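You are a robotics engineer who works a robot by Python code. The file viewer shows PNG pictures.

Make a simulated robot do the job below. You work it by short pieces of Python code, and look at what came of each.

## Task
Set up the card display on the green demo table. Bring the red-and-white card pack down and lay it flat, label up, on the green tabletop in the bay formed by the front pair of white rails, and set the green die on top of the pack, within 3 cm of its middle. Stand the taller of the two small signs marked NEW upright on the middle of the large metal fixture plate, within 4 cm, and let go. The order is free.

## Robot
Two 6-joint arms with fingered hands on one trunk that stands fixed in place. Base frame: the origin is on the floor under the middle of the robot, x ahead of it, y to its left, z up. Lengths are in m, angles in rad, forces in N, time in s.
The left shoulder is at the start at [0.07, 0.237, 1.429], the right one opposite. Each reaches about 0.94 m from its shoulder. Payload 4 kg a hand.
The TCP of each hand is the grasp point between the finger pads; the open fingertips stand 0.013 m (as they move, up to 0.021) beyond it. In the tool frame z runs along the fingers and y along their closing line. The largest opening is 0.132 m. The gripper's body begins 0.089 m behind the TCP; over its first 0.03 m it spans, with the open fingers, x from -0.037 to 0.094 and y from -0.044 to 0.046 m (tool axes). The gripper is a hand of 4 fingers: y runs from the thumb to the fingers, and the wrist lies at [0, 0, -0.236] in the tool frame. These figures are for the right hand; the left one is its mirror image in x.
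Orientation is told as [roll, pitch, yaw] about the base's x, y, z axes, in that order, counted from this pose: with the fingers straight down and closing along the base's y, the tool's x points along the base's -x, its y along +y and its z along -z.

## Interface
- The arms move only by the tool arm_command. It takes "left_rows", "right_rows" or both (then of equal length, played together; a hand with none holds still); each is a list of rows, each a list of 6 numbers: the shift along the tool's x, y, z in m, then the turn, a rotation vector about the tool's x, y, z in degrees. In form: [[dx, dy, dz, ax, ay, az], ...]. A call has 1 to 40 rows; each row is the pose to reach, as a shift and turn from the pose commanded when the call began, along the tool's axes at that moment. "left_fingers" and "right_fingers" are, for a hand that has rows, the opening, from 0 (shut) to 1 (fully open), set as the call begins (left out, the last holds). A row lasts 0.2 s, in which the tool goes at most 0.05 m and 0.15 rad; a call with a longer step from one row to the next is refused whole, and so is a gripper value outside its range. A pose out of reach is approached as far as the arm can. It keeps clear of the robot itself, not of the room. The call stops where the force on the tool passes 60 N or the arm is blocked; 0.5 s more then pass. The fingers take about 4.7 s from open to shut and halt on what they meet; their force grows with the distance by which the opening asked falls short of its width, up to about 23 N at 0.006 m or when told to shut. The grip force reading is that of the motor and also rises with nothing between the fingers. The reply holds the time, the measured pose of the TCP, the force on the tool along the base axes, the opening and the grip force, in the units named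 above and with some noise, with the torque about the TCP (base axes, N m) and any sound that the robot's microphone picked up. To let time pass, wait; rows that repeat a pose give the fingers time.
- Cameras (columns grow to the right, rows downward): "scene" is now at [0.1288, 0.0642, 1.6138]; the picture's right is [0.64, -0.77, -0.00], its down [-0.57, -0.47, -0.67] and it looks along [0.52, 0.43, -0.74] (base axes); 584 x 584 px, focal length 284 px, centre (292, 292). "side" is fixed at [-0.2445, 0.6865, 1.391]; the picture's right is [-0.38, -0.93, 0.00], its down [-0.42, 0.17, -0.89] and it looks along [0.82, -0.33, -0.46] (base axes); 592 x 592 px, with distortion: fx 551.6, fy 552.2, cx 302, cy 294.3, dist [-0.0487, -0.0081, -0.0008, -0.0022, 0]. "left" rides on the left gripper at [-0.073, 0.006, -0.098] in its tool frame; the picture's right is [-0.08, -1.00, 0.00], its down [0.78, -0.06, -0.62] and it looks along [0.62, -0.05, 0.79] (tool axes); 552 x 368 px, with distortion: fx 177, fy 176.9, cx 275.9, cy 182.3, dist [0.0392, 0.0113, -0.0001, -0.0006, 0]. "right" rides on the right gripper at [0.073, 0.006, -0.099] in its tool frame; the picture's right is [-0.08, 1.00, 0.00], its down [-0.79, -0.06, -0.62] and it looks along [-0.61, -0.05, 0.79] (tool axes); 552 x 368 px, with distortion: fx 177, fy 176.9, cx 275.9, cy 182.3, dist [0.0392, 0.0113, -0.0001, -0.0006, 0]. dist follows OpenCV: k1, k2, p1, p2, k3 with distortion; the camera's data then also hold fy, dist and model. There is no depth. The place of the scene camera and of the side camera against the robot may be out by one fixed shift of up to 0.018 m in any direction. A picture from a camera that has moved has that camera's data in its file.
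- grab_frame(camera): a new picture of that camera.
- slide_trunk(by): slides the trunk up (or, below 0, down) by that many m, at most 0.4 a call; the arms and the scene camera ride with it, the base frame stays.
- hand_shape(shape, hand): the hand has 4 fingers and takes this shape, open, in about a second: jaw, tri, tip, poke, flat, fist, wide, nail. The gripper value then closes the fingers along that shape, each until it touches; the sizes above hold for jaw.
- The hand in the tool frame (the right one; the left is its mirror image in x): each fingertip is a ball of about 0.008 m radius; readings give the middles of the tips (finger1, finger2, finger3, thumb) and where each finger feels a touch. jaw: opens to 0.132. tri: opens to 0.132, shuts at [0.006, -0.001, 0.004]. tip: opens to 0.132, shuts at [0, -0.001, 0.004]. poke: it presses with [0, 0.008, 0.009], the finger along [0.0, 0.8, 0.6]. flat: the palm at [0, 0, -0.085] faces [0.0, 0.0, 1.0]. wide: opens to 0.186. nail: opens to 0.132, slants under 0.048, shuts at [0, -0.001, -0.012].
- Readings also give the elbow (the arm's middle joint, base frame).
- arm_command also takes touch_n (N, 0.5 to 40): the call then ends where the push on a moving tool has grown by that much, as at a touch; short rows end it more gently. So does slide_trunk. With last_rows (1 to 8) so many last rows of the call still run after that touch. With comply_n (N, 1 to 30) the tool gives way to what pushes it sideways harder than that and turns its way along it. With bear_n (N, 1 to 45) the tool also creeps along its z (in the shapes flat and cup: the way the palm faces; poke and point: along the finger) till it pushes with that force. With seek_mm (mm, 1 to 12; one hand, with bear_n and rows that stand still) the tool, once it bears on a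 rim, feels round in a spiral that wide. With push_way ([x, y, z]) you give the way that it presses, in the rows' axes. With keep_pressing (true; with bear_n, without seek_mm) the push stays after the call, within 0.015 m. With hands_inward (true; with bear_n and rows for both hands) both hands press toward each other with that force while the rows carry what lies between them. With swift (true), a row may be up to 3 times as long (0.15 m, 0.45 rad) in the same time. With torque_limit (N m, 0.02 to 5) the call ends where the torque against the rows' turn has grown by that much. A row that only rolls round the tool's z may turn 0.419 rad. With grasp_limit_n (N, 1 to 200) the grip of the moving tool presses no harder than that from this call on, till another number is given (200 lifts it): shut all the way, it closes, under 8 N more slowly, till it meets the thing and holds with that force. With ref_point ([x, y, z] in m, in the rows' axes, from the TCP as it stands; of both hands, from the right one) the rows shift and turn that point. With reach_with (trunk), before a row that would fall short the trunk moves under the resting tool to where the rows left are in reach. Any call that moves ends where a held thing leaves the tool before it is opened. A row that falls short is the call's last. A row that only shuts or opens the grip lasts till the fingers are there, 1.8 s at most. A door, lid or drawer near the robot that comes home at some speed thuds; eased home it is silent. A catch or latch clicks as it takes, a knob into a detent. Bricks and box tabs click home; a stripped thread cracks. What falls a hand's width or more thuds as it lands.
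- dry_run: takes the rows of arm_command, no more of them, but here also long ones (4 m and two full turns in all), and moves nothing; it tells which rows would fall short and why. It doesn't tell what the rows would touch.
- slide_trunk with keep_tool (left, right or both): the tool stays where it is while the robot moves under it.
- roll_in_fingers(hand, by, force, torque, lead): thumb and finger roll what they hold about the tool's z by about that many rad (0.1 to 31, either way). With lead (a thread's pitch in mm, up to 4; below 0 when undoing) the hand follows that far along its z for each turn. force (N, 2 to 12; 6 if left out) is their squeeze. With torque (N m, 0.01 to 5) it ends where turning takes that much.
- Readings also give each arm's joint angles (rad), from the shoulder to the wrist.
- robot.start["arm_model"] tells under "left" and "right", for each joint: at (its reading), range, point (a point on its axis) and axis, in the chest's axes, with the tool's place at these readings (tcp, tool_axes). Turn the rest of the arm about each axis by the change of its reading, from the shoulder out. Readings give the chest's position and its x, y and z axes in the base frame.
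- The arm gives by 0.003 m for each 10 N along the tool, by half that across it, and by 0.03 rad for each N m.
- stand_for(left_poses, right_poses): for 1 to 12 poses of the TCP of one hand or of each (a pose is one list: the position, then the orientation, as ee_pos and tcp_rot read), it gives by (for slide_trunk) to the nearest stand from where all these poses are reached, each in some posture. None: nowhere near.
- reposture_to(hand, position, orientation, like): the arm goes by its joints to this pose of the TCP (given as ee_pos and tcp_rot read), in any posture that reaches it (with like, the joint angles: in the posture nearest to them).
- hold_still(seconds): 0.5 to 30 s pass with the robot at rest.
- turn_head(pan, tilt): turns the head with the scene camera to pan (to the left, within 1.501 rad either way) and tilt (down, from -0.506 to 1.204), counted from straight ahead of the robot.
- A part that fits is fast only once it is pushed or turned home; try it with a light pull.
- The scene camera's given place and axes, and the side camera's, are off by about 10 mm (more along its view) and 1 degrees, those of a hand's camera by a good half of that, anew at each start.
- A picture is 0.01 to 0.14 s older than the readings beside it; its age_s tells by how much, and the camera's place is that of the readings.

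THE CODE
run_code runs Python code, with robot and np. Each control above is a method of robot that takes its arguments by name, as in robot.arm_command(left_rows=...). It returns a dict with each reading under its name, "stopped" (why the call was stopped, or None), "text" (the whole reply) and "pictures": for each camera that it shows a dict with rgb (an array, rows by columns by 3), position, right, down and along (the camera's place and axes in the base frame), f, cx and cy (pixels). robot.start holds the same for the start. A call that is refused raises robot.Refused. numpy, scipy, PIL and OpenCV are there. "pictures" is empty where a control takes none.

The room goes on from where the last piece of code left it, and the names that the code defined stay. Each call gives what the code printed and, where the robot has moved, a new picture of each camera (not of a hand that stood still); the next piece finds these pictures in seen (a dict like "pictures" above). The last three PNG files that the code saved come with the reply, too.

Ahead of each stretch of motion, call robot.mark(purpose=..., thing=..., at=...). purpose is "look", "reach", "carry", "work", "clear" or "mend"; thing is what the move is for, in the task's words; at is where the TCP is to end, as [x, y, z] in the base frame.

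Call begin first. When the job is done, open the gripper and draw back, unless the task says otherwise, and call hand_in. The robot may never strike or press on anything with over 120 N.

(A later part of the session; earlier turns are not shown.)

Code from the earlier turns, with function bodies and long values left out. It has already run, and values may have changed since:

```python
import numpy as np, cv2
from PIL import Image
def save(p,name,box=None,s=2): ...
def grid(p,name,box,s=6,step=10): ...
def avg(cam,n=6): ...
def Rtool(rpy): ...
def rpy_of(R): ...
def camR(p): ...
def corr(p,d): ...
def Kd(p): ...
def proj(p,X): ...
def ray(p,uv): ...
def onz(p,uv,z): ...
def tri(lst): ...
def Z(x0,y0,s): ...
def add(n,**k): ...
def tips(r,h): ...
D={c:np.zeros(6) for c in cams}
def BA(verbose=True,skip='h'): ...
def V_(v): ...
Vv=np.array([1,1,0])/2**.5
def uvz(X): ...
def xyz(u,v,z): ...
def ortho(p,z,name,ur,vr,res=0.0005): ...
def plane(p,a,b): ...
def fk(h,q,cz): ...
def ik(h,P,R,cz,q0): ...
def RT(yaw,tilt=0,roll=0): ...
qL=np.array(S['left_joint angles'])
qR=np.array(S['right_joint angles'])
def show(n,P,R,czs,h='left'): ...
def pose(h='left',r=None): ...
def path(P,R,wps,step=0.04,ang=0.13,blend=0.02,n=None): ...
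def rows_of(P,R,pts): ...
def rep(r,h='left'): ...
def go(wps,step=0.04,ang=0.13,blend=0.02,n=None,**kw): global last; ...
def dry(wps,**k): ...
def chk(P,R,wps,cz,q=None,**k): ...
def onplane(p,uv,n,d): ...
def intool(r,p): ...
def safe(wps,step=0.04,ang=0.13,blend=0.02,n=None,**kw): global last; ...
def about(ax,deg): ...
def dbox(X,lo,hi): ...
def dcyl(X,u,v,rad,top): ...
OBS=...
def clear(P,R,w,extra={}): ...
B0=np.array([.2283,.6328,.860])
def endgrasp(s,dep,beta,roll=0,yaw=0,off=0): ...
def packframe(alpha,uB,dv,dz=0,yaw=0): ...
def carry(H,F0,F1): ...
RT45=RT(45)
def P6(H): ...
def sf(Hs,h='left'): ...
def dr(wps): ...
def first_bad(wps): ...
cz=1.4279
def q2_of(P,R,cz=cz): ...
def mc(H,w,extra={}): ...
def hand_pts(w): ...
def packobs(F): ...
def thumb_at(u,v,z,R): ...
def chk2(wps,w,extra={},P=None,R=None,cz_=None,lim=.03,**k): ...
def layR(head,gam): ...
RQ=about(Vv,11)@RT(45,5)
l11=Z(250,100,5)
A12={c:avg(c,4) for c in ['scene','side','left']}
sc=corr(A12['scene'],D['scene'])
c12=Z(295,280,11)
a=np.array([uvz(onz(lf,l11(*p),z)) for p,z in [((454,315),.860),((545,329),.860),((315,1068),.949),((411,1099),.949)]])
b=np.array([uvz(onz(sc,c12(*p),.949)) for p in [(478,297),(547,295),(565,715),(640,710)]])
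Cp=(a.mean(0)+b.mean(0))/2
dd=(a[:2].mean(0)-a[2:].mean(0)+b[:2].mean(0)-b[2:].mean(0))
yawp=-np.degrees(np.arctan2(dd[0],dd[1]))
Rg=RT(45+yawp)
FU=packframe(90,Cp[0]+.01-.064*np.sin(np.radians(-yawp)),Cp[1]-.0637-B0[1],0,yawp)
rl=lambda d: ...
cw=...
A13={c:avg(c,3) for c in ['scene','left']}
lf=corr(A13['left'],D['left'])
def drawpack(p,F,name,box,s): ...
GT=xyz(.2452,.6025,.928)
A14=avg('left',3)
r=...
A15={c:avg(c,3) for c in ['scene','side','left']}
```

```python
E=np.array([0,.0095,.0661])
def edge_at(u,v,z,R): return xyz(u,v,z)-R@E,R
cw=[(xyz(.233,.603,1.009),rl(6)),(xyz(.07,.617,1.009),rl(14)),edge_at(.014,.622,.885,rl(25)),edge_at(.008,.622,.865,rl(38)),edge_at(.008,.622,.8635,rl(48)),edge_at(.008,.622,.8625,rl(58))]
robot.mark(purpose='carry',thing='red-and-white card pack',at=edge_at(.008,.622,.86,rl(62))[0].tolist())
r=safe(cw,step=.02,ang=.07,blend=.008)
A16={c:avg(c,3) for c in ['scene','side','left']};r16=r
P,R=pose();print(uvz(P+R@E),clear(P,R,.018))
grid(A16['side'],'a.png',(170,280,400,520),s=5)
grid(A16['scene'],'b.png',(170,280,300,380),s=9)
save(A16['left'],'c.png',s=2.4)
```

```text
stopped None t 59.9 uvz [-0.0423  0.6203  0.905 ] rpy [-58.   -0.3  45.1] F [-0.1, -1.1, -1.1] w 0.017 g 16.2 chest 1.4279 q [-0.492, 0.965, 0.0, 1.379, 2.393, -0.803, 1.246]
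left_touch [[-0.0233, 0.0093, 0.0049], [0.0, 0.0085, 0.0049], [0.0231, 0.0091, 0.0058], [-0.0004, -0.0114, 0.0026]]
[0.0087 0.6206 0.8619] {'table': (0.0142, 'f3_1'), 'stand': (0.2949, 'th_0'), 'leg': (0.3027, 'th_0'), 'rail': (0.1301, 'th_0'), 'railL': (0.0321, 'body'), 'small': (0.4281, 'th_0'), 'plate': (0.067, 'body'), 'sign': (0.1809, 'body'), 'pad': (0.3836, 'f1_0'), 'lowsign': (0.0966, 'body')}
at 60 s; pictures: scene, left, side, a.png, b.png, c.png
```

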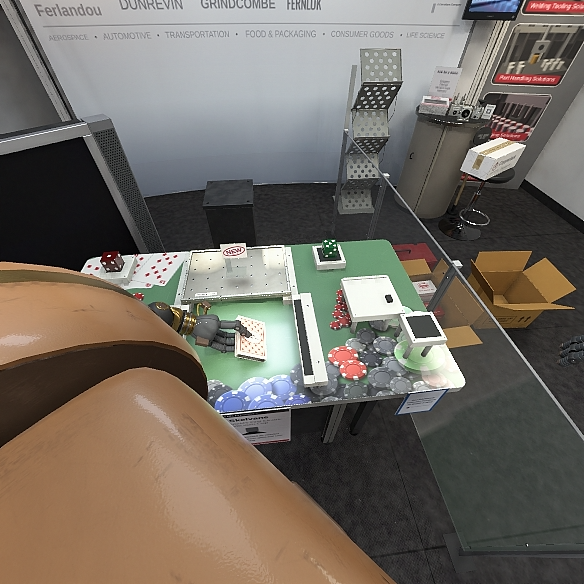

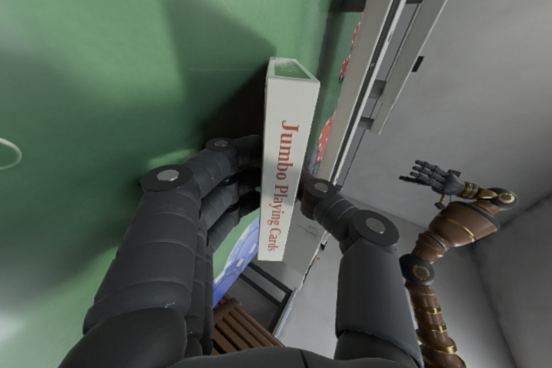

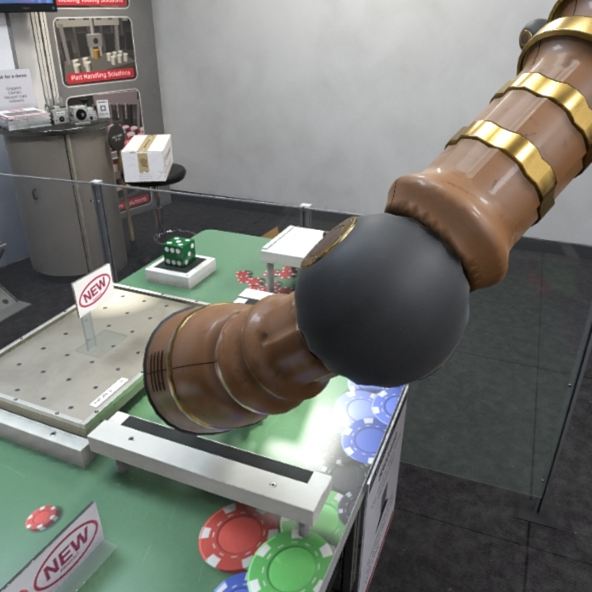

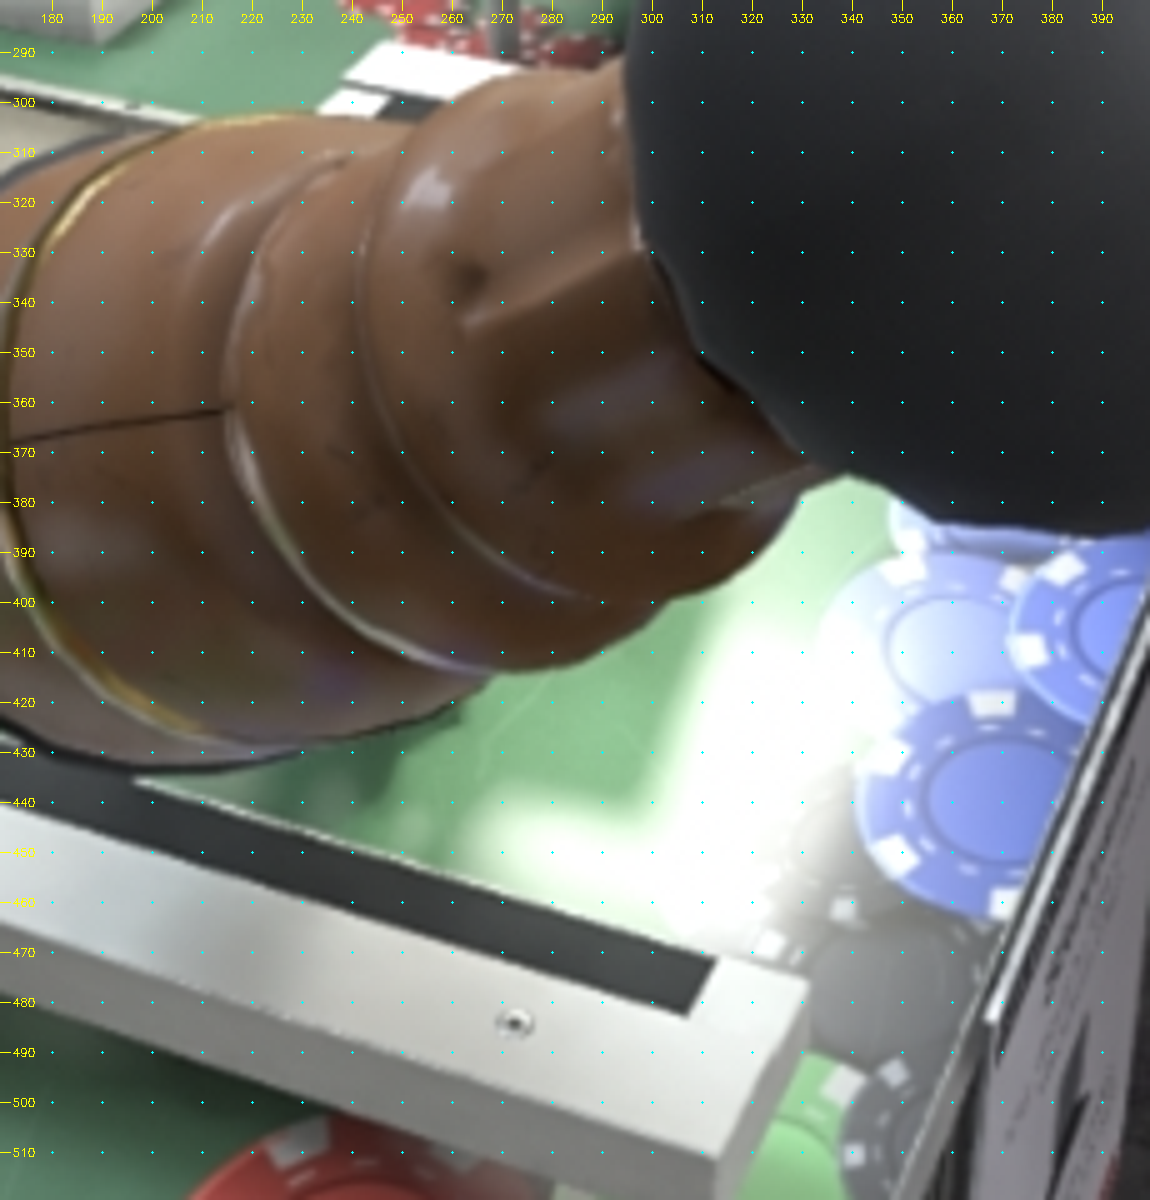

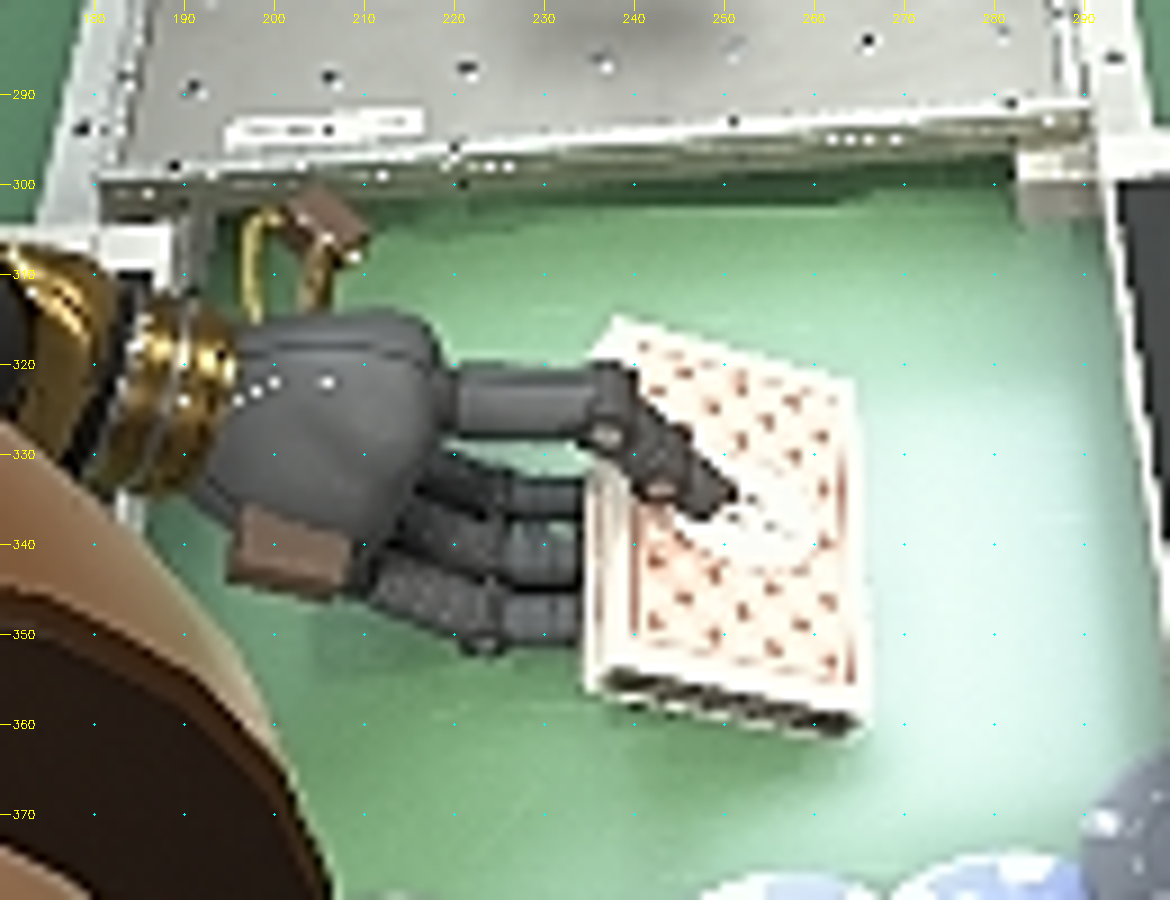

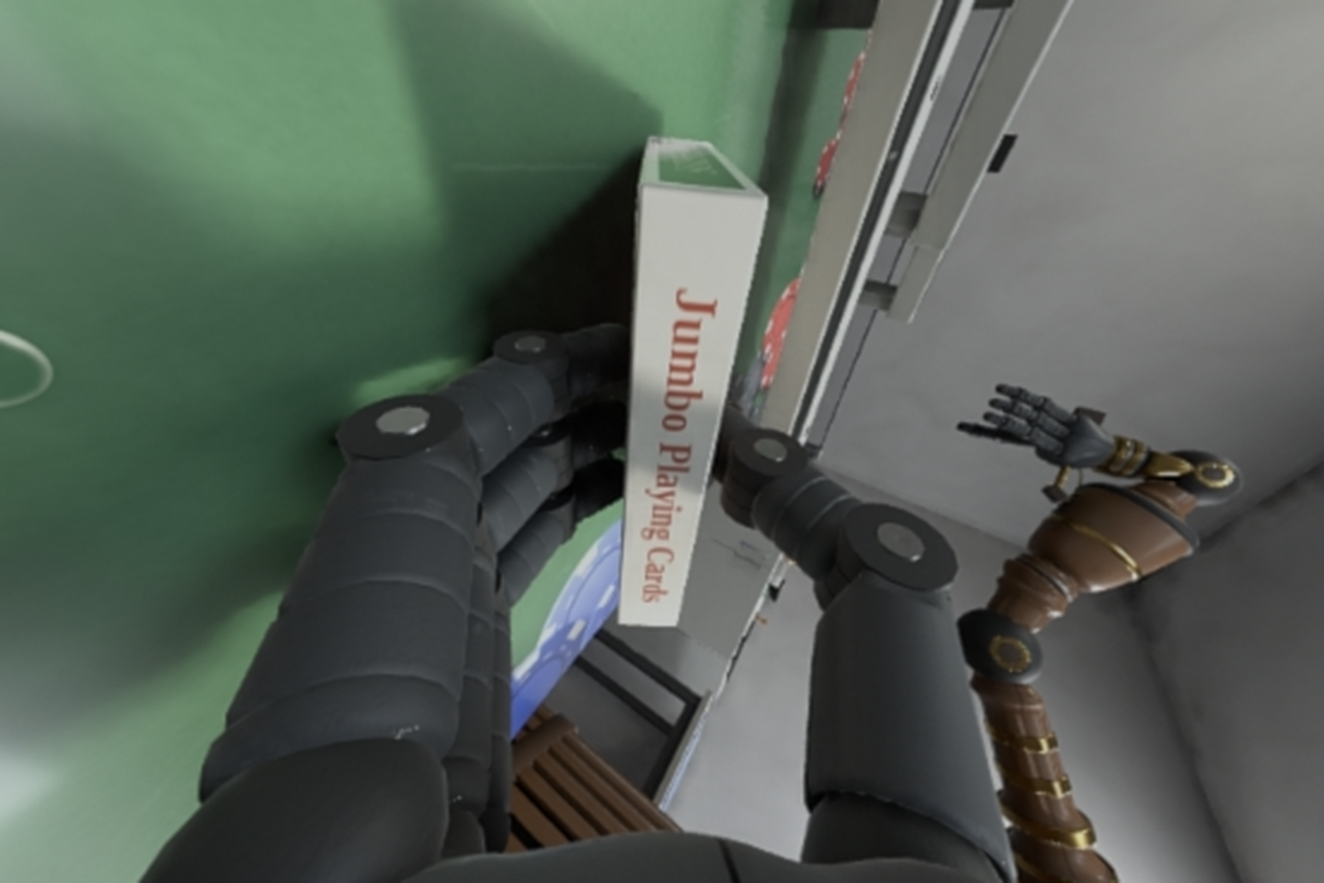

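```python
def ftip_at(u,v,z,R,w): return xyz(u,v,z)-R@np.array([0,.008+w/2,.005]),R
Hd=edge_at(.0085,.621,.8598,rl(58))
wo=[ftip_at(-.068,.621,.8755,rl(51),.032),ftip_at(-.084,.621,.873,rl(44),.032),ftip_at(-.104,.621,.873,rl(38),.032)]
print(uvz(Hd[0]+Hd[1]@np.array([0,.024,.005])),clear(*Hd,.032)['table'])
chk2(wo,.032,P=Hd[0],R=Hd[1],step=.007,ang=.05,blend=.002)
assert first_bad([Hd]+wo)[0] is None
robot.mark(purpose='carry',thing='red-and-white card pack',at=Hd[0].tolist())
r=safe([Hd],n=2)
robot.mark(purpose='clear',thing='red-and-white card pack',at=wo[-1][0].tolist())
last=r=robot.arm_command(left_rows=[[0]*6],left_fingers=0.235);rep(r);print(r.get('left_touch'),uvz(tips(r,'left')))
r=safe(wo,step=.007,ang=.05,blend=.002);print(uvz(tips(r,'left')))
A17={c:avg(c,3) for c in ['scene','left']};r17=r
grid(A17['scene'],'b.png',(170,280,300,380),s=9)
save(A17['left'],'c.png',s=2.4)
```

```text
[-0.051   0.621   0.8799] (0.0065, 'f1_1')
[-0.044  0.621  0.902] 0.0000 [-0.49  0.97  1.38  2.37 -0.81  1.27] elb [-0.37  0.38  1.23] {'table': (0.0063, 'f1_1')}
[-0.048  0.621  0.901] 0.0000 [-0.5   0.98  1.39  2.35 -0.79  1.3 ] elb [-0.38  0.38  1.24] {'table': (0.0059, 'f1_1')}
[-0.053  0.621  0.899] 0.0000 [-0.52  1.01  1.42  2.31 -0.76  1.35] elb [-0.38  0.38  1.25] {'table': (0.0054, 'f1_1')}
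[-0.059  0.621  0.897] 0.0000 [-0.54  1.03  1.44  2.26 -0.73  1.4 ] elb [-0.38  0.39  1.25] {'table': (0.0052, 'f1_1')}
[-0.064  0.621  0.895] 0.0000 [-0.56  1.05  1.46  2.21 -0.7   1.46] elb [-0.39  0.39  1.26] {'table': (0.0054, 'f1_1')}
[-0.069  0.621  0.894] 0.0000 [-0.57  1.08  1.49  2.16 -0.68  1.52] elb [-0.39  0.39  1.27] {'table': (0.0053, 'f1_0')}
[-0.075  0.621  0.893] 0.0000 [-0.59  1.1   1.5   2.12 -0.66  1.57] elb [-0.39  0.4   1.28] {'table': (0.005, 'f1_0')}
[-0.082  0.621  0.892] 0.0000 [-0.61  1.13  1.52  2.09 -0.64  1.62] elb [-0.39  0.4   1.29] {'table': (0.005, 'f1_0')}
[-0.086  0.621  0.892] 0.0000 [-0.63  1.15  1.53  2.07 -0.63  1.65] elb [-0.39  0.41  1.29] {'table': (0.005, 'f1_0')}
[-0.088  0.621  0.892] 0.0000 [-0.64  1.16  1.54  2.06 -0.63  1.66] elb [-0.39  0.41  1.29] {'table': (0.005, 'f1_0')}
stopped None t 60.6 uvz [-0.0441  0.6206  0.9029] rpy [-57.9   0.3  45.1] F [-0.2, 0.3, -0.2] w 0.0169 g 16.4 chest 1.428 q [-0.48, 0.956, 0.0, 1.367, 2.377, -0.819, 1.26]
left_touch [[-0.0227, 0.0091, 0.0053], [-0.0001, 0.0088, 0.0047], [0.0223, 0.0079, 0.005], [0.0007, -0.0112, 0.0036]]
stopped None t 62.1 uvz [-0.0438  0.6217  0.902 ] rpy [-57.9   0.2  45.1] F [0.7, -0.3, -0.7] w 0.0323 g 0.1 chest 1.4279 q [-0.476, 0.953, 0.0, 1.363, 2.374, -0.819, 1.26]
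[[-0.0233, 0.0184, 0.0042], None, None, None] [[-0.0521  0.6445  0.8772]
 [-0.0528  0.6221  0.8779]
 [-0.0535  0.5987  0.8769]
 [-0.0272  0.6215  0.9212]]
stopped None t 64.6 uvz [-0.0878  0.6201  0.8921] rpy [-38.    0.2  45. ] F [0.5, -0.7, -0.5] w 0.0309 g 0.0 chest 1.4279 q [-0.639, 1.162, 0.0, 1.541, 2.061, -0.627, 1.669]
[[-0.1026  0.6428  0.874 ]
 [-0.1036  0.6202  0.8739]
 [-0.1031  0.5976  0.8739]
 [-0.0656  0.6199  0.9045]]
at 65 s; pictures: scene, left, side, b.png, c.png
```

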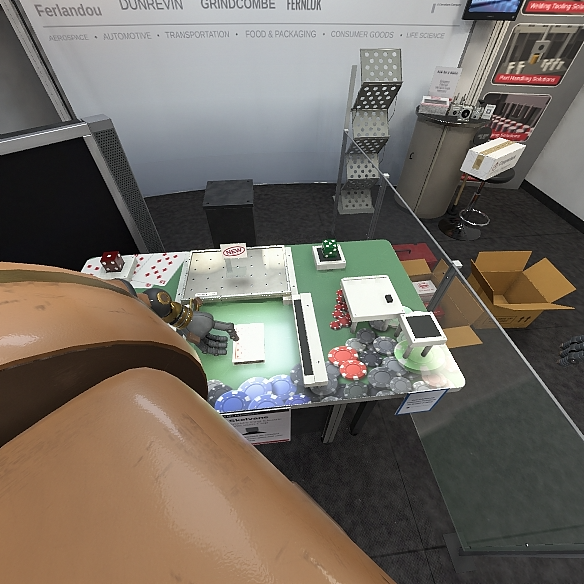

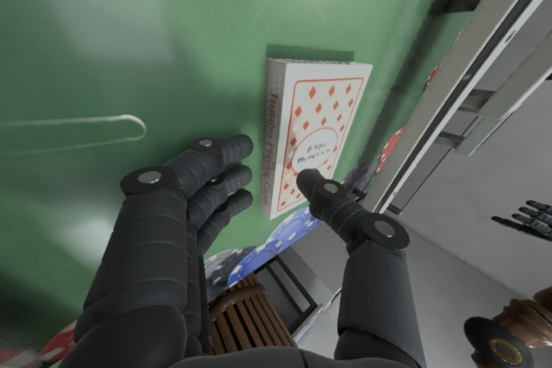

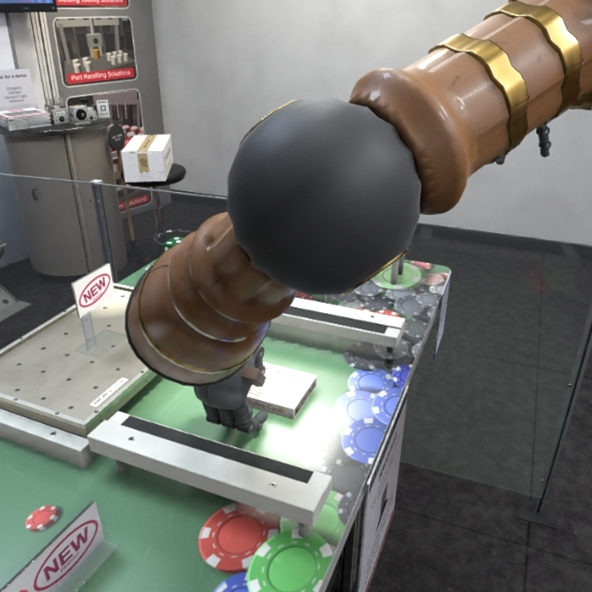

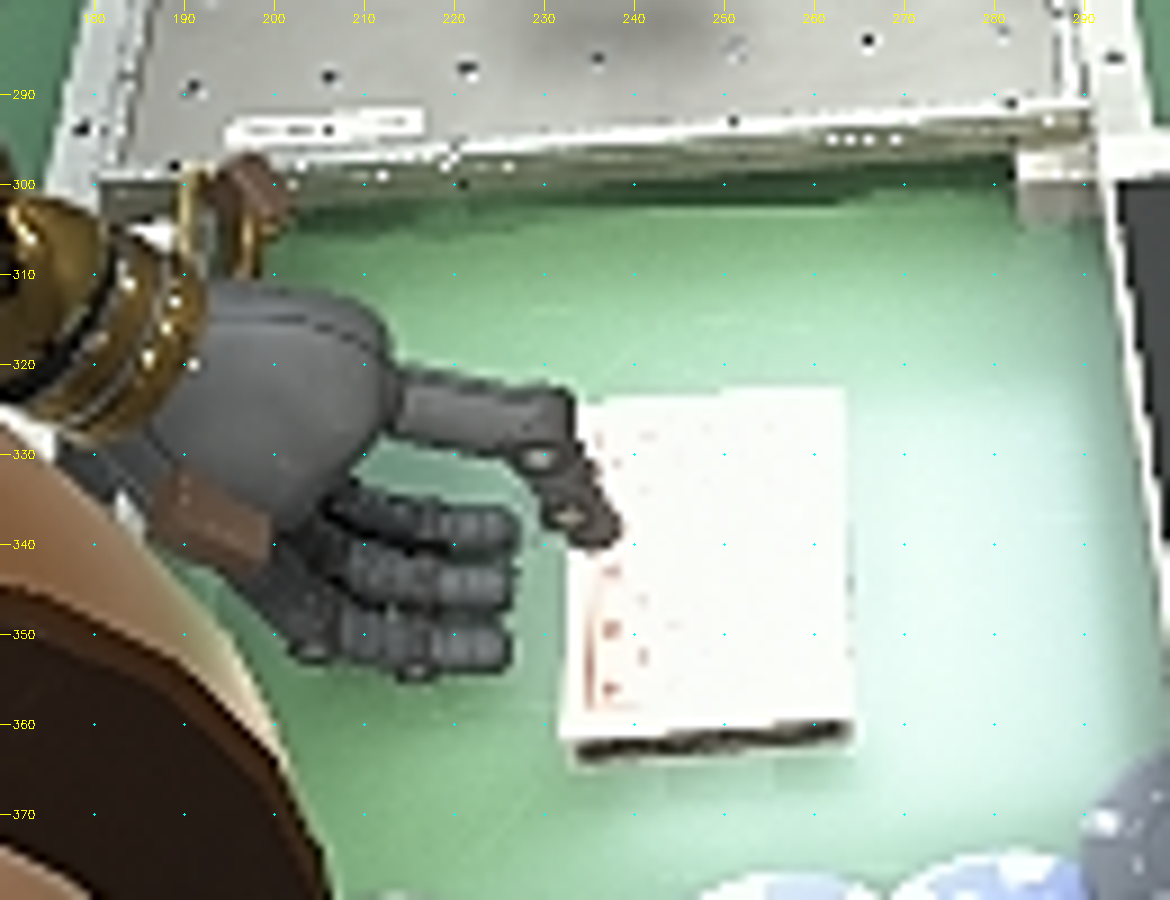

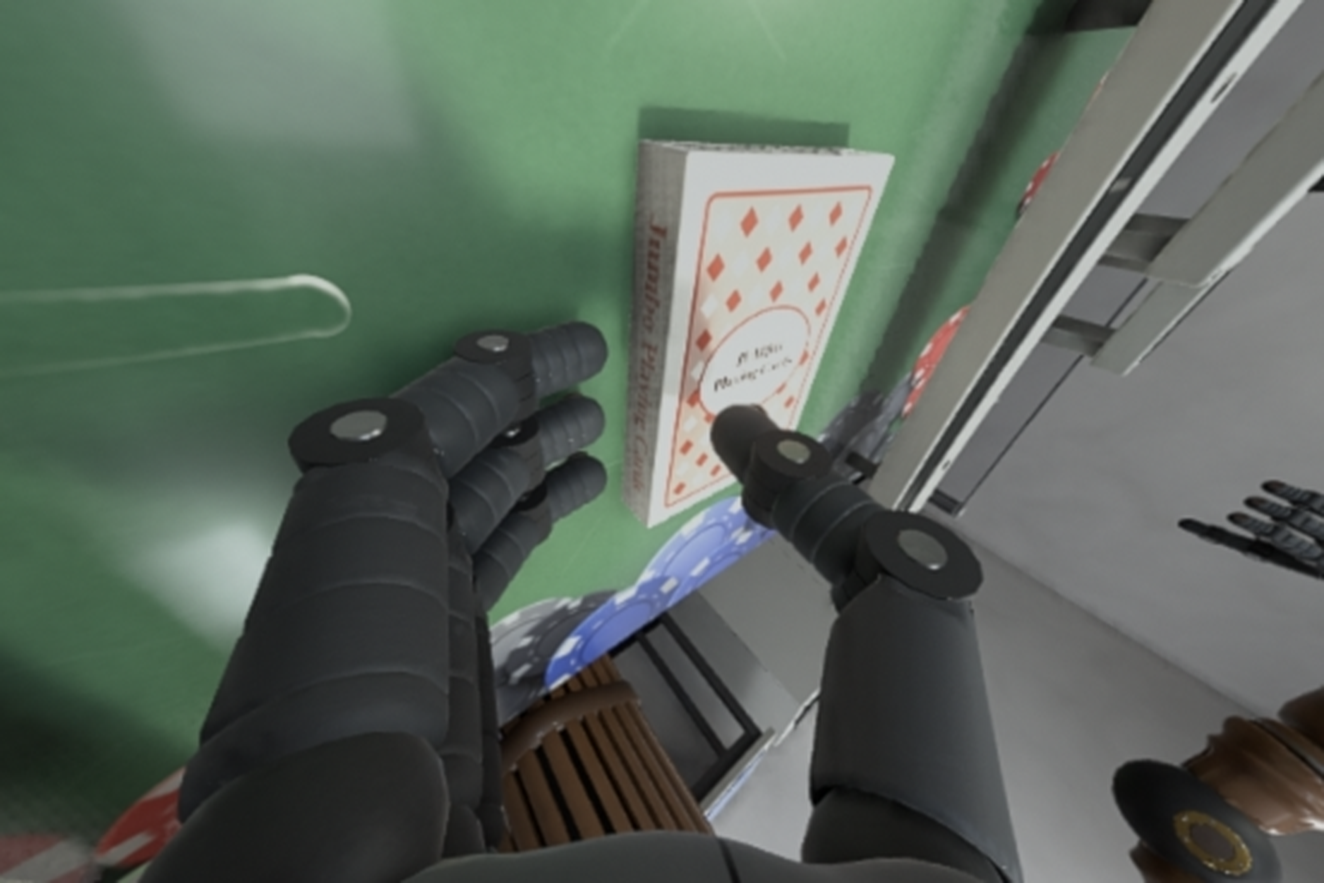

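```python
sc=corr(A17['scene'],D['scene']);lf=corr(A17['left'],D['left']);c17=Z(170,280,9);l17=Z(0,0,2.4)
print([uvz(onz(sc,c17(*p),.879)) for p in [(845,387),(853,712),(560,732)]],[uvz(onz(lf,l17(*p),.879)) for p in [(687,151),(895,155),(648,529)]])
Rd=RT(42,54)
tipD=xyz(.280,.980,.921)
GD=tipD-Rd@np.array([0,-.001,.0045]);print(uvz(GD))
czD=1.15;up=cz-czD
q,e=ik('left',GD,Rd,czD,qL);print(e,q.round(2),uvz(fk('left',q,czD)[2][[3,5]]),clear(GD,Rd,.079))
P,R=pose()
wl=[(xyz(-.085,.625,.96),rl(28)),(xyz(.06,.75,1.07),about(Vv,-10)@RT(42,25)),(GD+[0,0,up],Rd)]
chk2(wl,.06,step=.04,ang=.12,blend=.02)
PR,RR=pose('right');wr=[(np.array([.58,-.237,1.125]),RT(0,35))]
pl=path(P,R,wl,.04,.12,.02);pr=path(PR,RR,wr,n=len(pl))
print(robot.dry_run(left_rows=rows_of(P,R,pl),right_rows=rows_of(PR,RR,pr))['text'])
q,e=ik('right',*wr[0],cz,qR);print(e,q.round(2),fk('right',q,cz)[2][[3,5]])
# carry back
for c in (1.33,1.38):
    print(c);chk2([(xyz(.10,.76,1.02),RT(35,54)),(xyz(-.037,.618,.95),RT(40,54)),(xyz(-.037,.618,.912),RT(42,54))],.05,P=GD+[0,0,c-czD],R=Rd,cz_=c,step=.05)
```

```text
[array([0.0165, 0.6872, 0.879 ]), array([0.014 , 0.5605, 0.879 ]), array([-0.077 ,  0.5629,  0.879 ])] [array([-0.0749,  0.689 ,  0.879 ]), array([0.0146, 0.6887, 0.879 ]), array([-0.0756,  0.5604,  0.879 ])]
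[0.2788 0.9764 0.9236]
3.6543174620477735e-13 [ 1.19  0.19  0.    0.51 -0.5  -0.93  2.29] [[0.0727 0.5045 1.0473]
 [0.2688 0.7855 1.0625]] {'table': (0.0341, 'f3_0'), 'stand': (0.0525, 'body'), 'leg': (0.0893, 'body'), 'rail': (0.1221, 'body'), 'railL': (0.4499, 'body'), 'small': (0.1893, 'body'), 'plate': (0.0727, 'f3_1'), 'sign': (0.2319, 'f3_2'), 'pad': (0.0021, 'f3_0'), 'lowsign': (0.5838, 'body')}
[-0.087  0.621  0.905] 0.0000 [-0.7   1.25  1.59  2.09 -0.57  1.72] elb [-0.39  0.42  1.32] {'table': (0.0105, 'f1_0')}
[-0.086  0.623  0.931] 0.0036 [-0.93  1.57  1.67  2.52 -0.37  1.54] elb [-0.36  0.48  1.4 ] {}
[-0.076  0.633  0.963] 0.0183 [-0.78  1.57  1.71  2.03 -0.49  2.05] elb [-0.36  0.49  1.41] {}
[-0.052  0.653  0.985] 0.0147 [-0.68  1.57  1.79  1.64 -0.54  2.44] elb [-0.35  0.49  1.41] {}
[-0.026  0.676  1.005] 0.0025 [-0.6   1.57  1.86  1.37 -0.6   2.71] elb [-0.35  0.49  1.41] {}
[-0.     0.698  1.024] 0.0046 [-0.77  1.91  1.87  1.33 -0.37  3.  ] elb [-0.28  0.53  1.49] {}
[0.025 0.72  1.044] 0.0165 [-0.83  2.13  1.81  1.49 -0.3   3.  ] elb [-0.22  0.55  1.53] {}
[0.051 0.743 1.063] 0.0240 [-0.87  2.31  1.74  1.63 -0.28  3.  ] elb [-0.16  0.55  1.56] {}
[0.077 0.767 1.08 ] 0.0262 [-0.91  2.45  1.67  1.73 -0.27  3.  ] elb [-0.11  0.55  1.57] {}
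[0.102 0.793 1.095] 0.0257 [-0.95  2.55  1.58  1.8  -0.27  3.  ] elb [-0.08  0.54  1.58] {}
[0.127 0.82  1.11 ] 0.0287 [-0.96  2.57  1.53  1.79 -0.23  3.  ] elb [-0.07  0.54  1.58] {}
[0.153 0.846 1.126] 0.0410 [-0.96  2.57  1.48  1.76 -0.18  3.  ] elb [-0.07  0.54  1.57] {}
[0.178 0.872 1.141] 0.0575 [-0.97  2.57  1.42  1.74 -0.12  3.  ] elb [-0.07  0.54  1.57] {}
[0.203 0.898 1.156] 0.0760 [-0.99  2.57  1.36  1.71 -0.06  3.  ] elb [-0.07  0.55  1.57] {}
[0.228 0.924 1.171] 0.0939 [-1.03  2.57  1.33  2.86  0.13  1.81] elb [-0.06  0.55  1.56] {}
[0.254 0.95  1.186] 0.1142 [-1.03  2.57  1.31  2.86  0.18  1.78] elb [-0.06  0.55  1.56] {}
[0.27  0.968 1.197] 0.1289 [-1.04  2.57  1.26  2.65  0.2   1.96] elb [-0.06  0.55  1.55] {}
[0.279 0.976 1.202] 0.1362 [-1.05  2.57  1.23  2.56  0.21  2.04] elb [-0.06  0.55  1.55] {}
left hand would fall short: row 2, 3, 4, 5, 6, 7 (row 2: the arm can't take that pose from this posture; short by 0.006 m and 0.017 rad; another posture of the arm reaches the last pose; with reach_with the robot looks for a place from which the rows are in reach)
left fingertips at the last pose, as now bent (base frame): [[0.885, 0.521, 1.219], [0.874, 0.513, 1.201], [0.865, 0.503, 1.182], [0.906, 0.476, 1.201]]
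right fingertips at the last pose, as now bent (base frame): [[0.565, -0.163, 1.108], [0.583, -0.163, 1.121], [0.602, -0.163, 1.135], [0.583, -0.312, 1.122]]
2.993490167511434e-09 [ 0.25  0.    0.    2.14  0.   -1.79 -1.57] [[ 0.1898 -0.2371  1.0888]
 [ 0.4445 -0.2369  1.3186]]
1.33
[0.269 0.964 1.099] 0.0000 [ 1.07  0.2   0.72 -0.44 -1.01  2.24] elb [0.06 0.5  1.19] {}
[0.249 0.94  1.09 ] 0.0000 [ 0.92  0.22  0.98 -0.37 -1.12  2.19] elb [0.04 0.48 1.14] {}
[0.219 0.904 1.076] 0.0000 [ 0.74  0.26  1.27 -0.3  -1.22  2.15] elb [-0.    0.46  1.1 ] {}
[0.189 0.868 1.062] 0.0000 [ 0.58  0.3   1.49 -0.24 -1.29  2.15] elb [-0.04  0.44  1.06] {}
[0.159 0.831 1.048] 0.0000 [ 0.43  0.36  1.68 -0.19 -1.33  2.18] elb [-0.09  0.42  1.04] {}
[0.129 0.795 1.034] 0.0000 [ 0.28  0.42  1.85 -0.13 -1.36  2.23] elb [-0.14  0.41  1.02] {}
[0.099 0.759 1.019] 0.0000 [ 0.12  0.51  1.99 -0.09 -1.36  2.31] elb [-0.19  0.39  1.02] {}
[0.067 0.725 1.003] 0.0000 [-0.03  0.58  2.1  -0.09 -1.36  2.43] elb [-0.24  0.37  1.03] {}
[0.035 0.692 0.987] 0.0000 [-0.2   0.66  2.2  -0.11 -1.35  2.57] elb [-0.29  0.36  1.05] {}
[0.002 0.659 0.97 ] 0.0000 [-0.37  0.75  2.28 -0.16 -1.34  2.74] elb [-0.34  0.34  1.07] {}
[-0.027  0.628  0.951] 0.0000 [-0.53  0.8   2.33 -0.23 -1.31  2.89] elb [-0.37  0.33  1.1 ] {}
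[-0.036  0.619  0.927] 0.0000 [-0.56  0.7   2.29 -0.31 -1.26  2.87] elb [-0.37  0.3   1.08] {}
[-0.037  0.618  0.912] 0.0000 [-0.55  0.63  2.26 -0.35 -1.23  2.84] elb [-0.36  0.28  1.07] {'table': (0.0225, 'f3_0')}
1.38
[0.27  0.966 1.147] 0.0000 [ 1.08  0.2   0.7  -0.45 -1.    2.25] elb [0.06 0.5  1.24] {}
[0.252 0.944 1.134] 0.0000 [ 0.93  0.22  0.94 -0.39 -1.09  2.2 ] elb [0.04 0.48 1.2 ] {}
[0.225 0.912 1.114] 0.0000 [ 0.76  0.25  1.2  -0.32 -1.17  2.17] elb [0.01 0.46 1.15] {}
[0.199 0.879 1.094] 0.0000 [ 0.6   0.28  1.4  -0.27 -1.22  2.17] elb [-0.03  0.44  1.12] {}
[0.172 0.847 1.074] 0.0000 [ 0.46  0.32  1.57 -0.23 -1.25  2.19] elb [-0.07  0.42  1.09] {}
[0.145 0.815 1.054] 0.0000 [ 0.32  0.36  1.71 -0.19 -1.26  2.22] elb [-0.11  0.4   1.07] {}
[0.118 0.782 1.034] 0.0000 [ 0.17  0.41  1.83 -0.16 -1.25  2.28] elb [-0.16  0.38  1.06] {}
[0.09  0.75  1.015] 0.0000 [ 0.03  0.47  1.94 -0.15 -1.24  2.35] elb [-0.2   0.36  1.06] {}
[0.06  0.718 1.   ] 0.0000 [-0.11  0.51  2.03 -0.18 -1.23  2.46] elb [-0.24  0.34  1.07] {}
[0.029 0.687 0.984] 0.0000 [-0.26  0.56  2.11 -0.22 -1.22  2.57] elb [-0.29  0.32  1.08] {}
[-0.001  0.655  0.968] 0.0000 [-0.4   0.6   2.17 -0.27 -1.2   2.69] elb [-0.32  0.3   1.1 ] {}
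[-0.029  0.627  0.95 ] 0.0000 [-0.53  0.61  2.21 -0.35 -1.16  2.8 ] elb [-0.35  0.28  1.11] {}
[-0.036  0.619  0.927] 0.0000 [-0.55  0.54  2.16 -0.41 -1.11  2.81] elb [-0.34  0.25  1.1 ] {}
[-0.037  0.618  0.912] 0.0000 [-0.54  0.5   2.12 -0.45 -1.08  2.81] elb [-0.33  0.24  1.09] {'table': (0.0225, 'f3_0')}
at 65 s; pictures: scene, side
```

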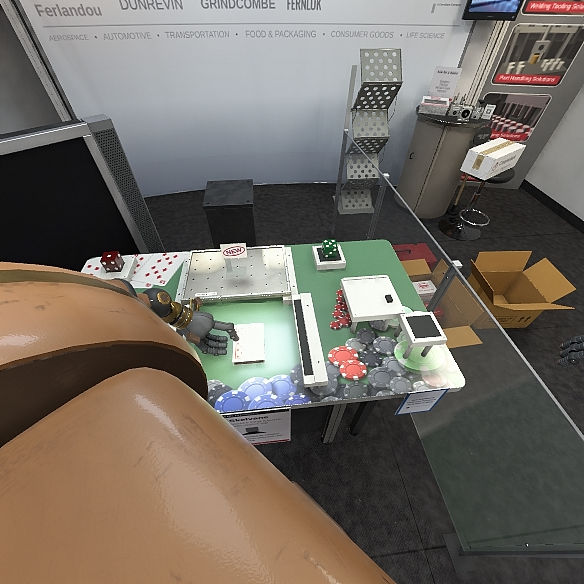

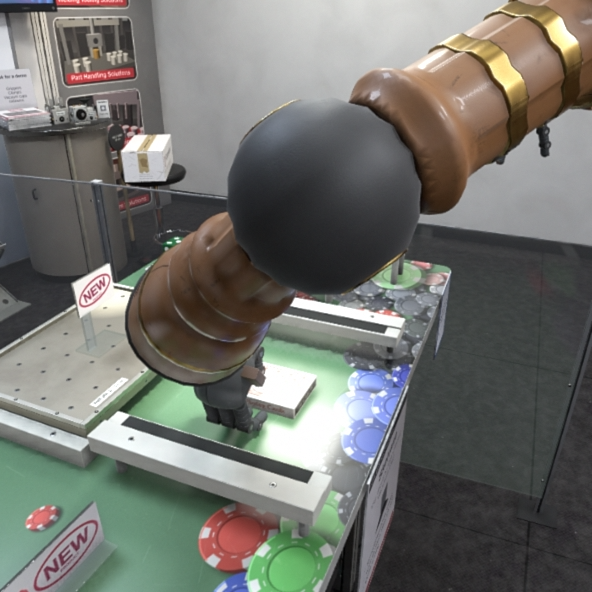

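```python
PC=np.array([-.0303,.6248,.879])
OBS['packflat']=lambda X:dbox(X,[-.076,.560,.86],[.016,.689,.879])
OBS['die']=lambda X:dbox(X,[.254,.958,.89],[.306,1.01,.9425])
qD,_=ik('left',GD,Rd,czD,qL)
P,R=pose();q0=np.array(last['left_joint angles'])
Ha=(xyz(-.08,.624,.925),rl(24));qa,e=ik('left',*Ha,cz,q0);print(qa,e)
wl=[Ha]+[fk('left',qa+(qD-qa)*t,cz)[:2] for t in np.linspace(0,1,9)[1:]]
chk2(wl,.06,step=.04,ang=.12,blend=.008,lim=.04)
pl=path(P,R,wl,.04,.12,.008);print([np.degrees(rpy_of(a[1])).round(0).tolist() for a in wl])
wl2=[Ha,(xyz(.02,.67,.975),about(Vv,-8)@RT(42,10)),(xyz(.13,.79,1.06),RT(42,28)),(GD+[0,0,up],Rd)]
chk2(wl2,.06,step=.04,ang=.12,blend=.012,lim=.04)
print(first_bad(wl),first_bad(wl2))
```

```text
[-0.7004  1.3875  0.      1.7313  1.6738 -0.5946  2.2496] 9.428827790141034e-10
[-0.087  0.621  0.897] 0.0000 [-0.65  1.2   1.57  2.   -0.61  1.76] elb [-0.39  0.41  1.31] {'table': (0.003, 'f1_0'), 'railL': (0.039, 'f1_2'), 'packflat': (0.0292, 'th_0')}
[-0.084  0.622  0.908] 0.0000 [-0.68  1.28  1.64  1.88 -0.58  1.94] elb [-0.39  0.43  1.33] {'table': (0.0159, 'f1_0'), 'packflat': (0.0303, 'f3_0')}
[-0.081  0.626  0.923] 0.0000 [-0.69  1.37  1.72  1.68 -0.61  2.22] elb [-0.38  0.45  1.35] {'table': (0.0349, 'f1_0'), 'packflat': (0.0361, 'f1_0')}
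[-0.082  0.66   0.93 ] 0.0000 [-0.63  1.35  1.69  1.59 -0.6   2.26] elb [-0.38  0.45  1.35] {}
[-0.084  0.698  0.935] 0.0000 [-0.55  1.29  1.63  1.49 -0.62  2.27] elb [-0.38  0.44  1.33] {'plate': (0.0399, 'f1_0')}
[-0.087  0.737  0.94 ] 0.0000 [-0.45  1.23  1.57  1.38 -0.64  2.26] elb [-0.37  0.44  1.31] {'plate': (0.0116, 'f1_0')}
[-0.089  0.776  0.946] 0.0000 [-0.34  1.16  1.51  1.25 -0.67  2.27] elb [-0.36  0.44  1.28] {'plate': (0.0081, 'f3_0')}
[-0.091  0.814  0.952] 0.0000 [-0.23  1.09  1.43  1.13 -0.68  2.26] elb [-0.35  0.44  1.26] {'plate': (0.0074, 'f3_0')}
[-0.087  0.853  0.957] 0.0000 [-0.09  1.    1.34  0.97 -0.71  2.27] elb [-0.32  0.44  1.23] {'plate': (0.0116, 'f3_0'), 'sign': (0.0177, 'f1_0')}
[-0.077  0.889  0.962] 0.0000 [ 0.06  0.91  1.25  0.8  -0.74  2.27] elb [-0.29  0.45  1.21] {'plate': (0.0161, 'f3_0'), 'sign': (-0.0039, 'th_0')}
[-0.055  0.921  0.967] 0.0000 [ 0.22  0.8   1.14  0.61 -0.76  2.27] elb [-0.24  0.46  1.19] {'plate': (0.0213, 'f3_0'), 'sign': (-0.0117, 'f3_0')}
[-0.024  0.943  0.976] 0.0000 [ 0.36  0.72  1.06  0.46 -0.79  2.27] elb [-0.2   0.47  1.19] {'plate': (0.0307, 'f3_0'), 'sign': (-0.0143, 'f2_2')}
[0.009 0.96  0.987] 0.0000 [ 0.48  0.64  0.97  0.31 -0.81  2.28] elb [-0.15  0.48  1.19] {'sign': (-0.0132, 'f3_2')}
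[0.043 0.969 1.003] 0.0000 [ 0.58  0.57  0.92  0.19 -0.84  2.28] elb [-0.12  0.49  1.19] {'sign': (0.0052, 'f3_2')}
[0.078 0.978 1.02 ] 0.0000 [ 0.68  0.51  0.85  0.08 -0.85  2.28] elb [-0.08  0.5   1.21] {'sign': (0.0392, 'f3_2')}
[0.11  0.982 1.041] 0.0000 [ 0.76  0.46  0.8  -0.02 -0.87  2.28] elb [-0.06  0.5   1.22] {}
[0.141 0.984 1.064] 0.0000 [ 0.83  0.41  0.76 -0.1  -0.89  2.28] elb [-0.03  0.51  1.23] {}
[0.172 0.986 1.088] 0.0000 [ 0.92  0.36  0.7  -0.19 -0.89  2.28] elb [-0.    0.51  1.25] {}
[0.2   0.985 1.115] 0.0000 [ 0.98  0.32  0.67 -0.27 -0.91  2.28] elb [0.02 0.51 1.26] {}
[0.227 0.982 1.144] 0.0000 [ 1.04  0.28  0.65 -0.34 -0.93  2.28] elb [0.03 0.51 1.28] {}
[0.253 0.979 1.173] 0.0000 [ 1.1   0.23  0.6  -0.42 -0.94  2.28] elb [0.05 0.51 1.3 ] {}
[0.27  0.977 1.192] 0.0000 [ 1.16  0.21  0.55 -0.47 -0.94  2.29] elb [0.07 0.5  1.32] {}
[0.279 0.976 1.202] 0.0000 [ 1.19  0.19  0.51 -0.5  -0.93  2.29] elb [0.07 0.5  1.33] {}
[[-24.0, 0.0, 45.0], [-24.0, -14.0, 48.0], [-24.0, -25.0, 53.0], [-23.0, -33.0, 58.0], [-21.0, -38.0, 61.0], [-19.0, -41.0, 62.0], [-15.0, -44.0, 59.0], [-9.0, -48.0, 52.0], [-0.0, -54.0, 42.0]]
[-0.087  0.621  0.897] 0.0000 [-0.65  1.2   1.57  2.   -0.61  1.76] elb [-0.39  0.41  1.31] {'table': (0.003, 'f1_0'), 'railL': (0.0389, 'f1_2'), 'packflat': (0.0292, 'th_0')}
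[-0.084  0.622  0.908] 0.0000 [-0.68  1.28  1.64  1.88 -0.58  1.94] elb [-0.39  0.43  1.33] {'table': (0.0158, 'f1_0'), 'packflat': (0.0303, 'f3_0')}
[-0.078  0.625  0.924] 0.0000 [-0.67  1.36  1.72  1.66 -0.62  2.24] elb [-0.38  0.45  1.35] {'table': (0.0353, 'f1_0'), 'packflat': (0.0341, 'f1_0')}
[-0.05   0.638  0.94 ] 0.0000 [-0.48  1.22  1.79  1.31 -0.87  2.47] elb [-0.38  0.44  1.31] {'packflat': (0.0351, 'f3_0')}
[-0.018  0.652  0.956] 0.0000 [-0.25  1.03  1.82  1.04 -1.18  2.53] elb [-0.35  0.42  1.24] {}
[0.014 0.668 0.972] 0.0000 [-0.06  0.84  1.82  0.8  -1.45  2.5 ] elb [-0.29  0.42  1.19] {}
[0.039 0.691 0.99 ] 0.0000 [ 0.07  0.72  1.79  0.63 -1.57  2.45] elb [-0.25  0.42  1.16] {}
[0.062 0.716 1.008] 0.0000 [ 0.18  0.63  1.75  0.49 -1.63  2.39] elb [-0.21  0.42  1.15] {}
[0.086 0.742 1.026] 0.0000 [ 0.29  0.54  1.69  0.34 -1.65  2.32] elb [-0.17  0.43  1.14] {}
[0.109 0.767 1.044] 0.0000 [ 0.38  0.46  1.62  0.2  -1.65  2.26] elb [-0.13  0.44  1.14] {}
[0.132 0.793 1.062] 0.0000 [ 0.48  0.4   1.54  0.07 -1.63  2.21] elb [-0.09  0.44  1.15] {}
[0.153 0.819 1.082] 0.0000 [ 0.56  0.36  1.46 -0.01 -1.57  2.18] elb [-0.06  0.45  1.16] {}
[0.174 0.845 1.102] 0.0000 [ 0.64  0.32  1.37 -0.08 -1.5   2.16] elb [-0.04  0.46  1.17] {}
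[0.195 0.872 1.122] 0.0000 [ 0.72  0.29  1.26 -0.15 -1.42  2.15] elb [-0.01  0.47  1.19] {}
[0.216 0.898 1.142] 0.0000 [ 0.81  0.26  1.14 -0.22 -1.33  2.15] elb [0.01 0.48 1.21] {}
[0.237 0.924 1.162] 0.0000 [ 0.91  0.24  0.99 -0.3  -1.23  2.17] elb [0.03 0.48 1.24] {}
[0.258 0.95  1.182] 0.0000 [ 1.02  0.21  0.8  -0.38 -1.1   2.21] elb [0.05 0.49 1.27] {}
[0.272 0.968 1.195] 0.0000 [ 1.12  0.2   0.63 -0.45 -1.    2.25] elb [0.07 0.5  1.3 ] {}
[0.279 0.976 1.202] 0.0000 [ 1.19  0.19  0.51 -0.5  -0.93  2.29] elb [0.07 0.5  1.33] {}
(None, '') (None, '')
at 65 s; pictures: scene, side
```

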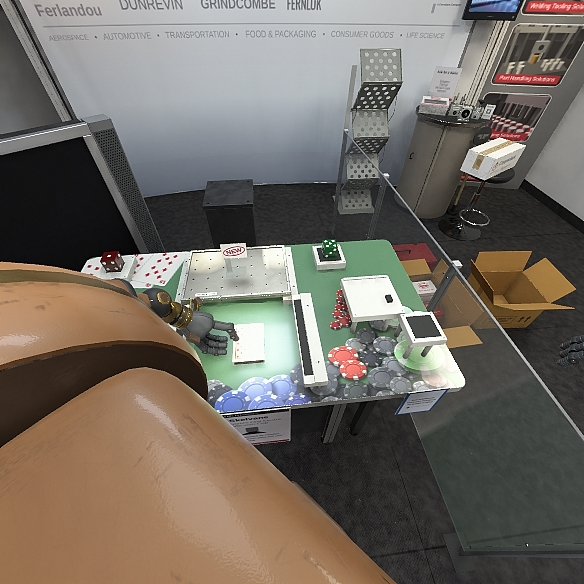

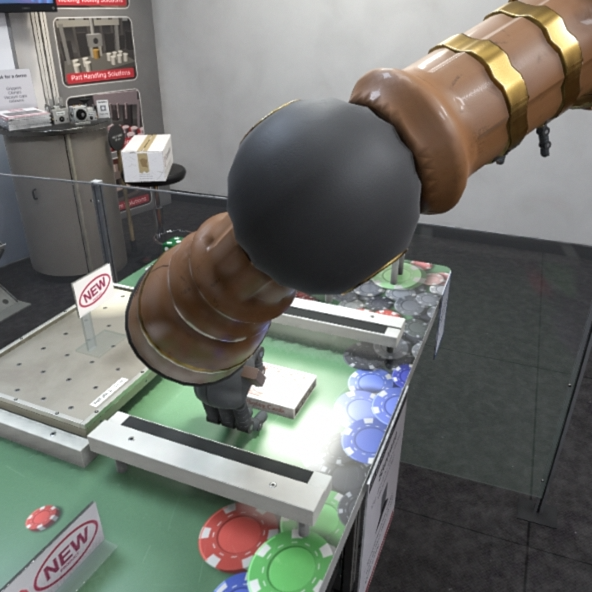

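```python
robot.mark(purpose='clear',thing='red-and-white card pack',at=Ha[0].tolist())
r=safe([Ha],step=.02,ang=.1)
robot.mark(purpose='reach',thing='green die',at=GD.tolist())
P,R=pose();PR,RR=pose('right')
pl=path(P,R,wl2[1:],.036,.12,.015);pr=path(PR,RR,wr,n=len(pl))
a=dict(left_rows=rows_of(P,R,pl),right_rows=rows_of(PR,RR,pr))
t=robot.dry_run(**a)['text'];assert t.startswith('every row'),t
last=r=robot.arm_command(**a,left_fingers=0.6);rep(r);rep(r,'right');print(uvz(tips(r,'right')))
assert r['stopped'] is None and uvz(tips(r,'right'))[:,0].max()<.67
last=r=robot.slide_trunk(by=-0.21);rep(r);rep(r,'right');print(uvz(r['left_elbow']))
A18={c:avg(c,4) for c in ['scene','side','left']};r18=r
grid(A18['left'],'a.png',(150,130,420,368),s=5)
grid(A18['side'],'b.png',(120,150,300,310),s=7)
```

```text
stopped None t 66.0 uvz [-0.0803  0.6261  0.9257] rpy [-24.1  -0.3  45.3] F [-0.2, 0.9, 0.1] w 0.0309 g 0.0 chest 1.4279 q [-0.705, 1.393, 0.0, 1.731, 1.674, -0.583, 2.253]
stopped None t 70.2 uvz [0.2833 0.9747 1.2014] rpy [  0.3 -53.8  41.5] F [0.3, -0.9, -0.6] w 0.0779 g 0.0 chest 1.4279 q [1.194, 0.185, 0.0, 0.503, -0.503, -0.929, 2.293]
stopped None t 70.2 uvz [0.5778 0.2426 1.1254] rpy [  0.2 -35.1   0. ] F [-0.6, 0.2, -0.8] w 0.1322 g 0.1 chest 1.4279 q [0.253, 0.002, 0.0, 2.142, 0.005, -1.782, -1.567]
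[[0.5142 0.2843 1.1082]
 [0.5276 0.2967 1.1223]
 [0.5407 0.3108 1.1345]
 [0.6326 0.1916 1.1216]]
stopped None t 73.2 uvz [0.2819 0.9741 0.9917] rpy [  0.3 -53.8  41.5] F [0.6, 0.5, 0.3] w 0.0779 g 0.0 chest 1.2183 q [1.185, 0.187, 0.0, 0.515, -0.499, -0.934, 2.29]
stopped None t 73.2 uvz [0.5778 0.2436 0.9153] rpy [  0.2 -35.1   0. ] F [-0.3, 0.3, 0.3] w 0.1322 g 0.1 chest 1.2183 q [0.255, 0.003, 0.0, 2.143, 0.007, -1.785, -1.566]
[0.0754 0.5045 1.1148]
at 73 s; pictures: scene, right, left, side, a.png, b.png
```

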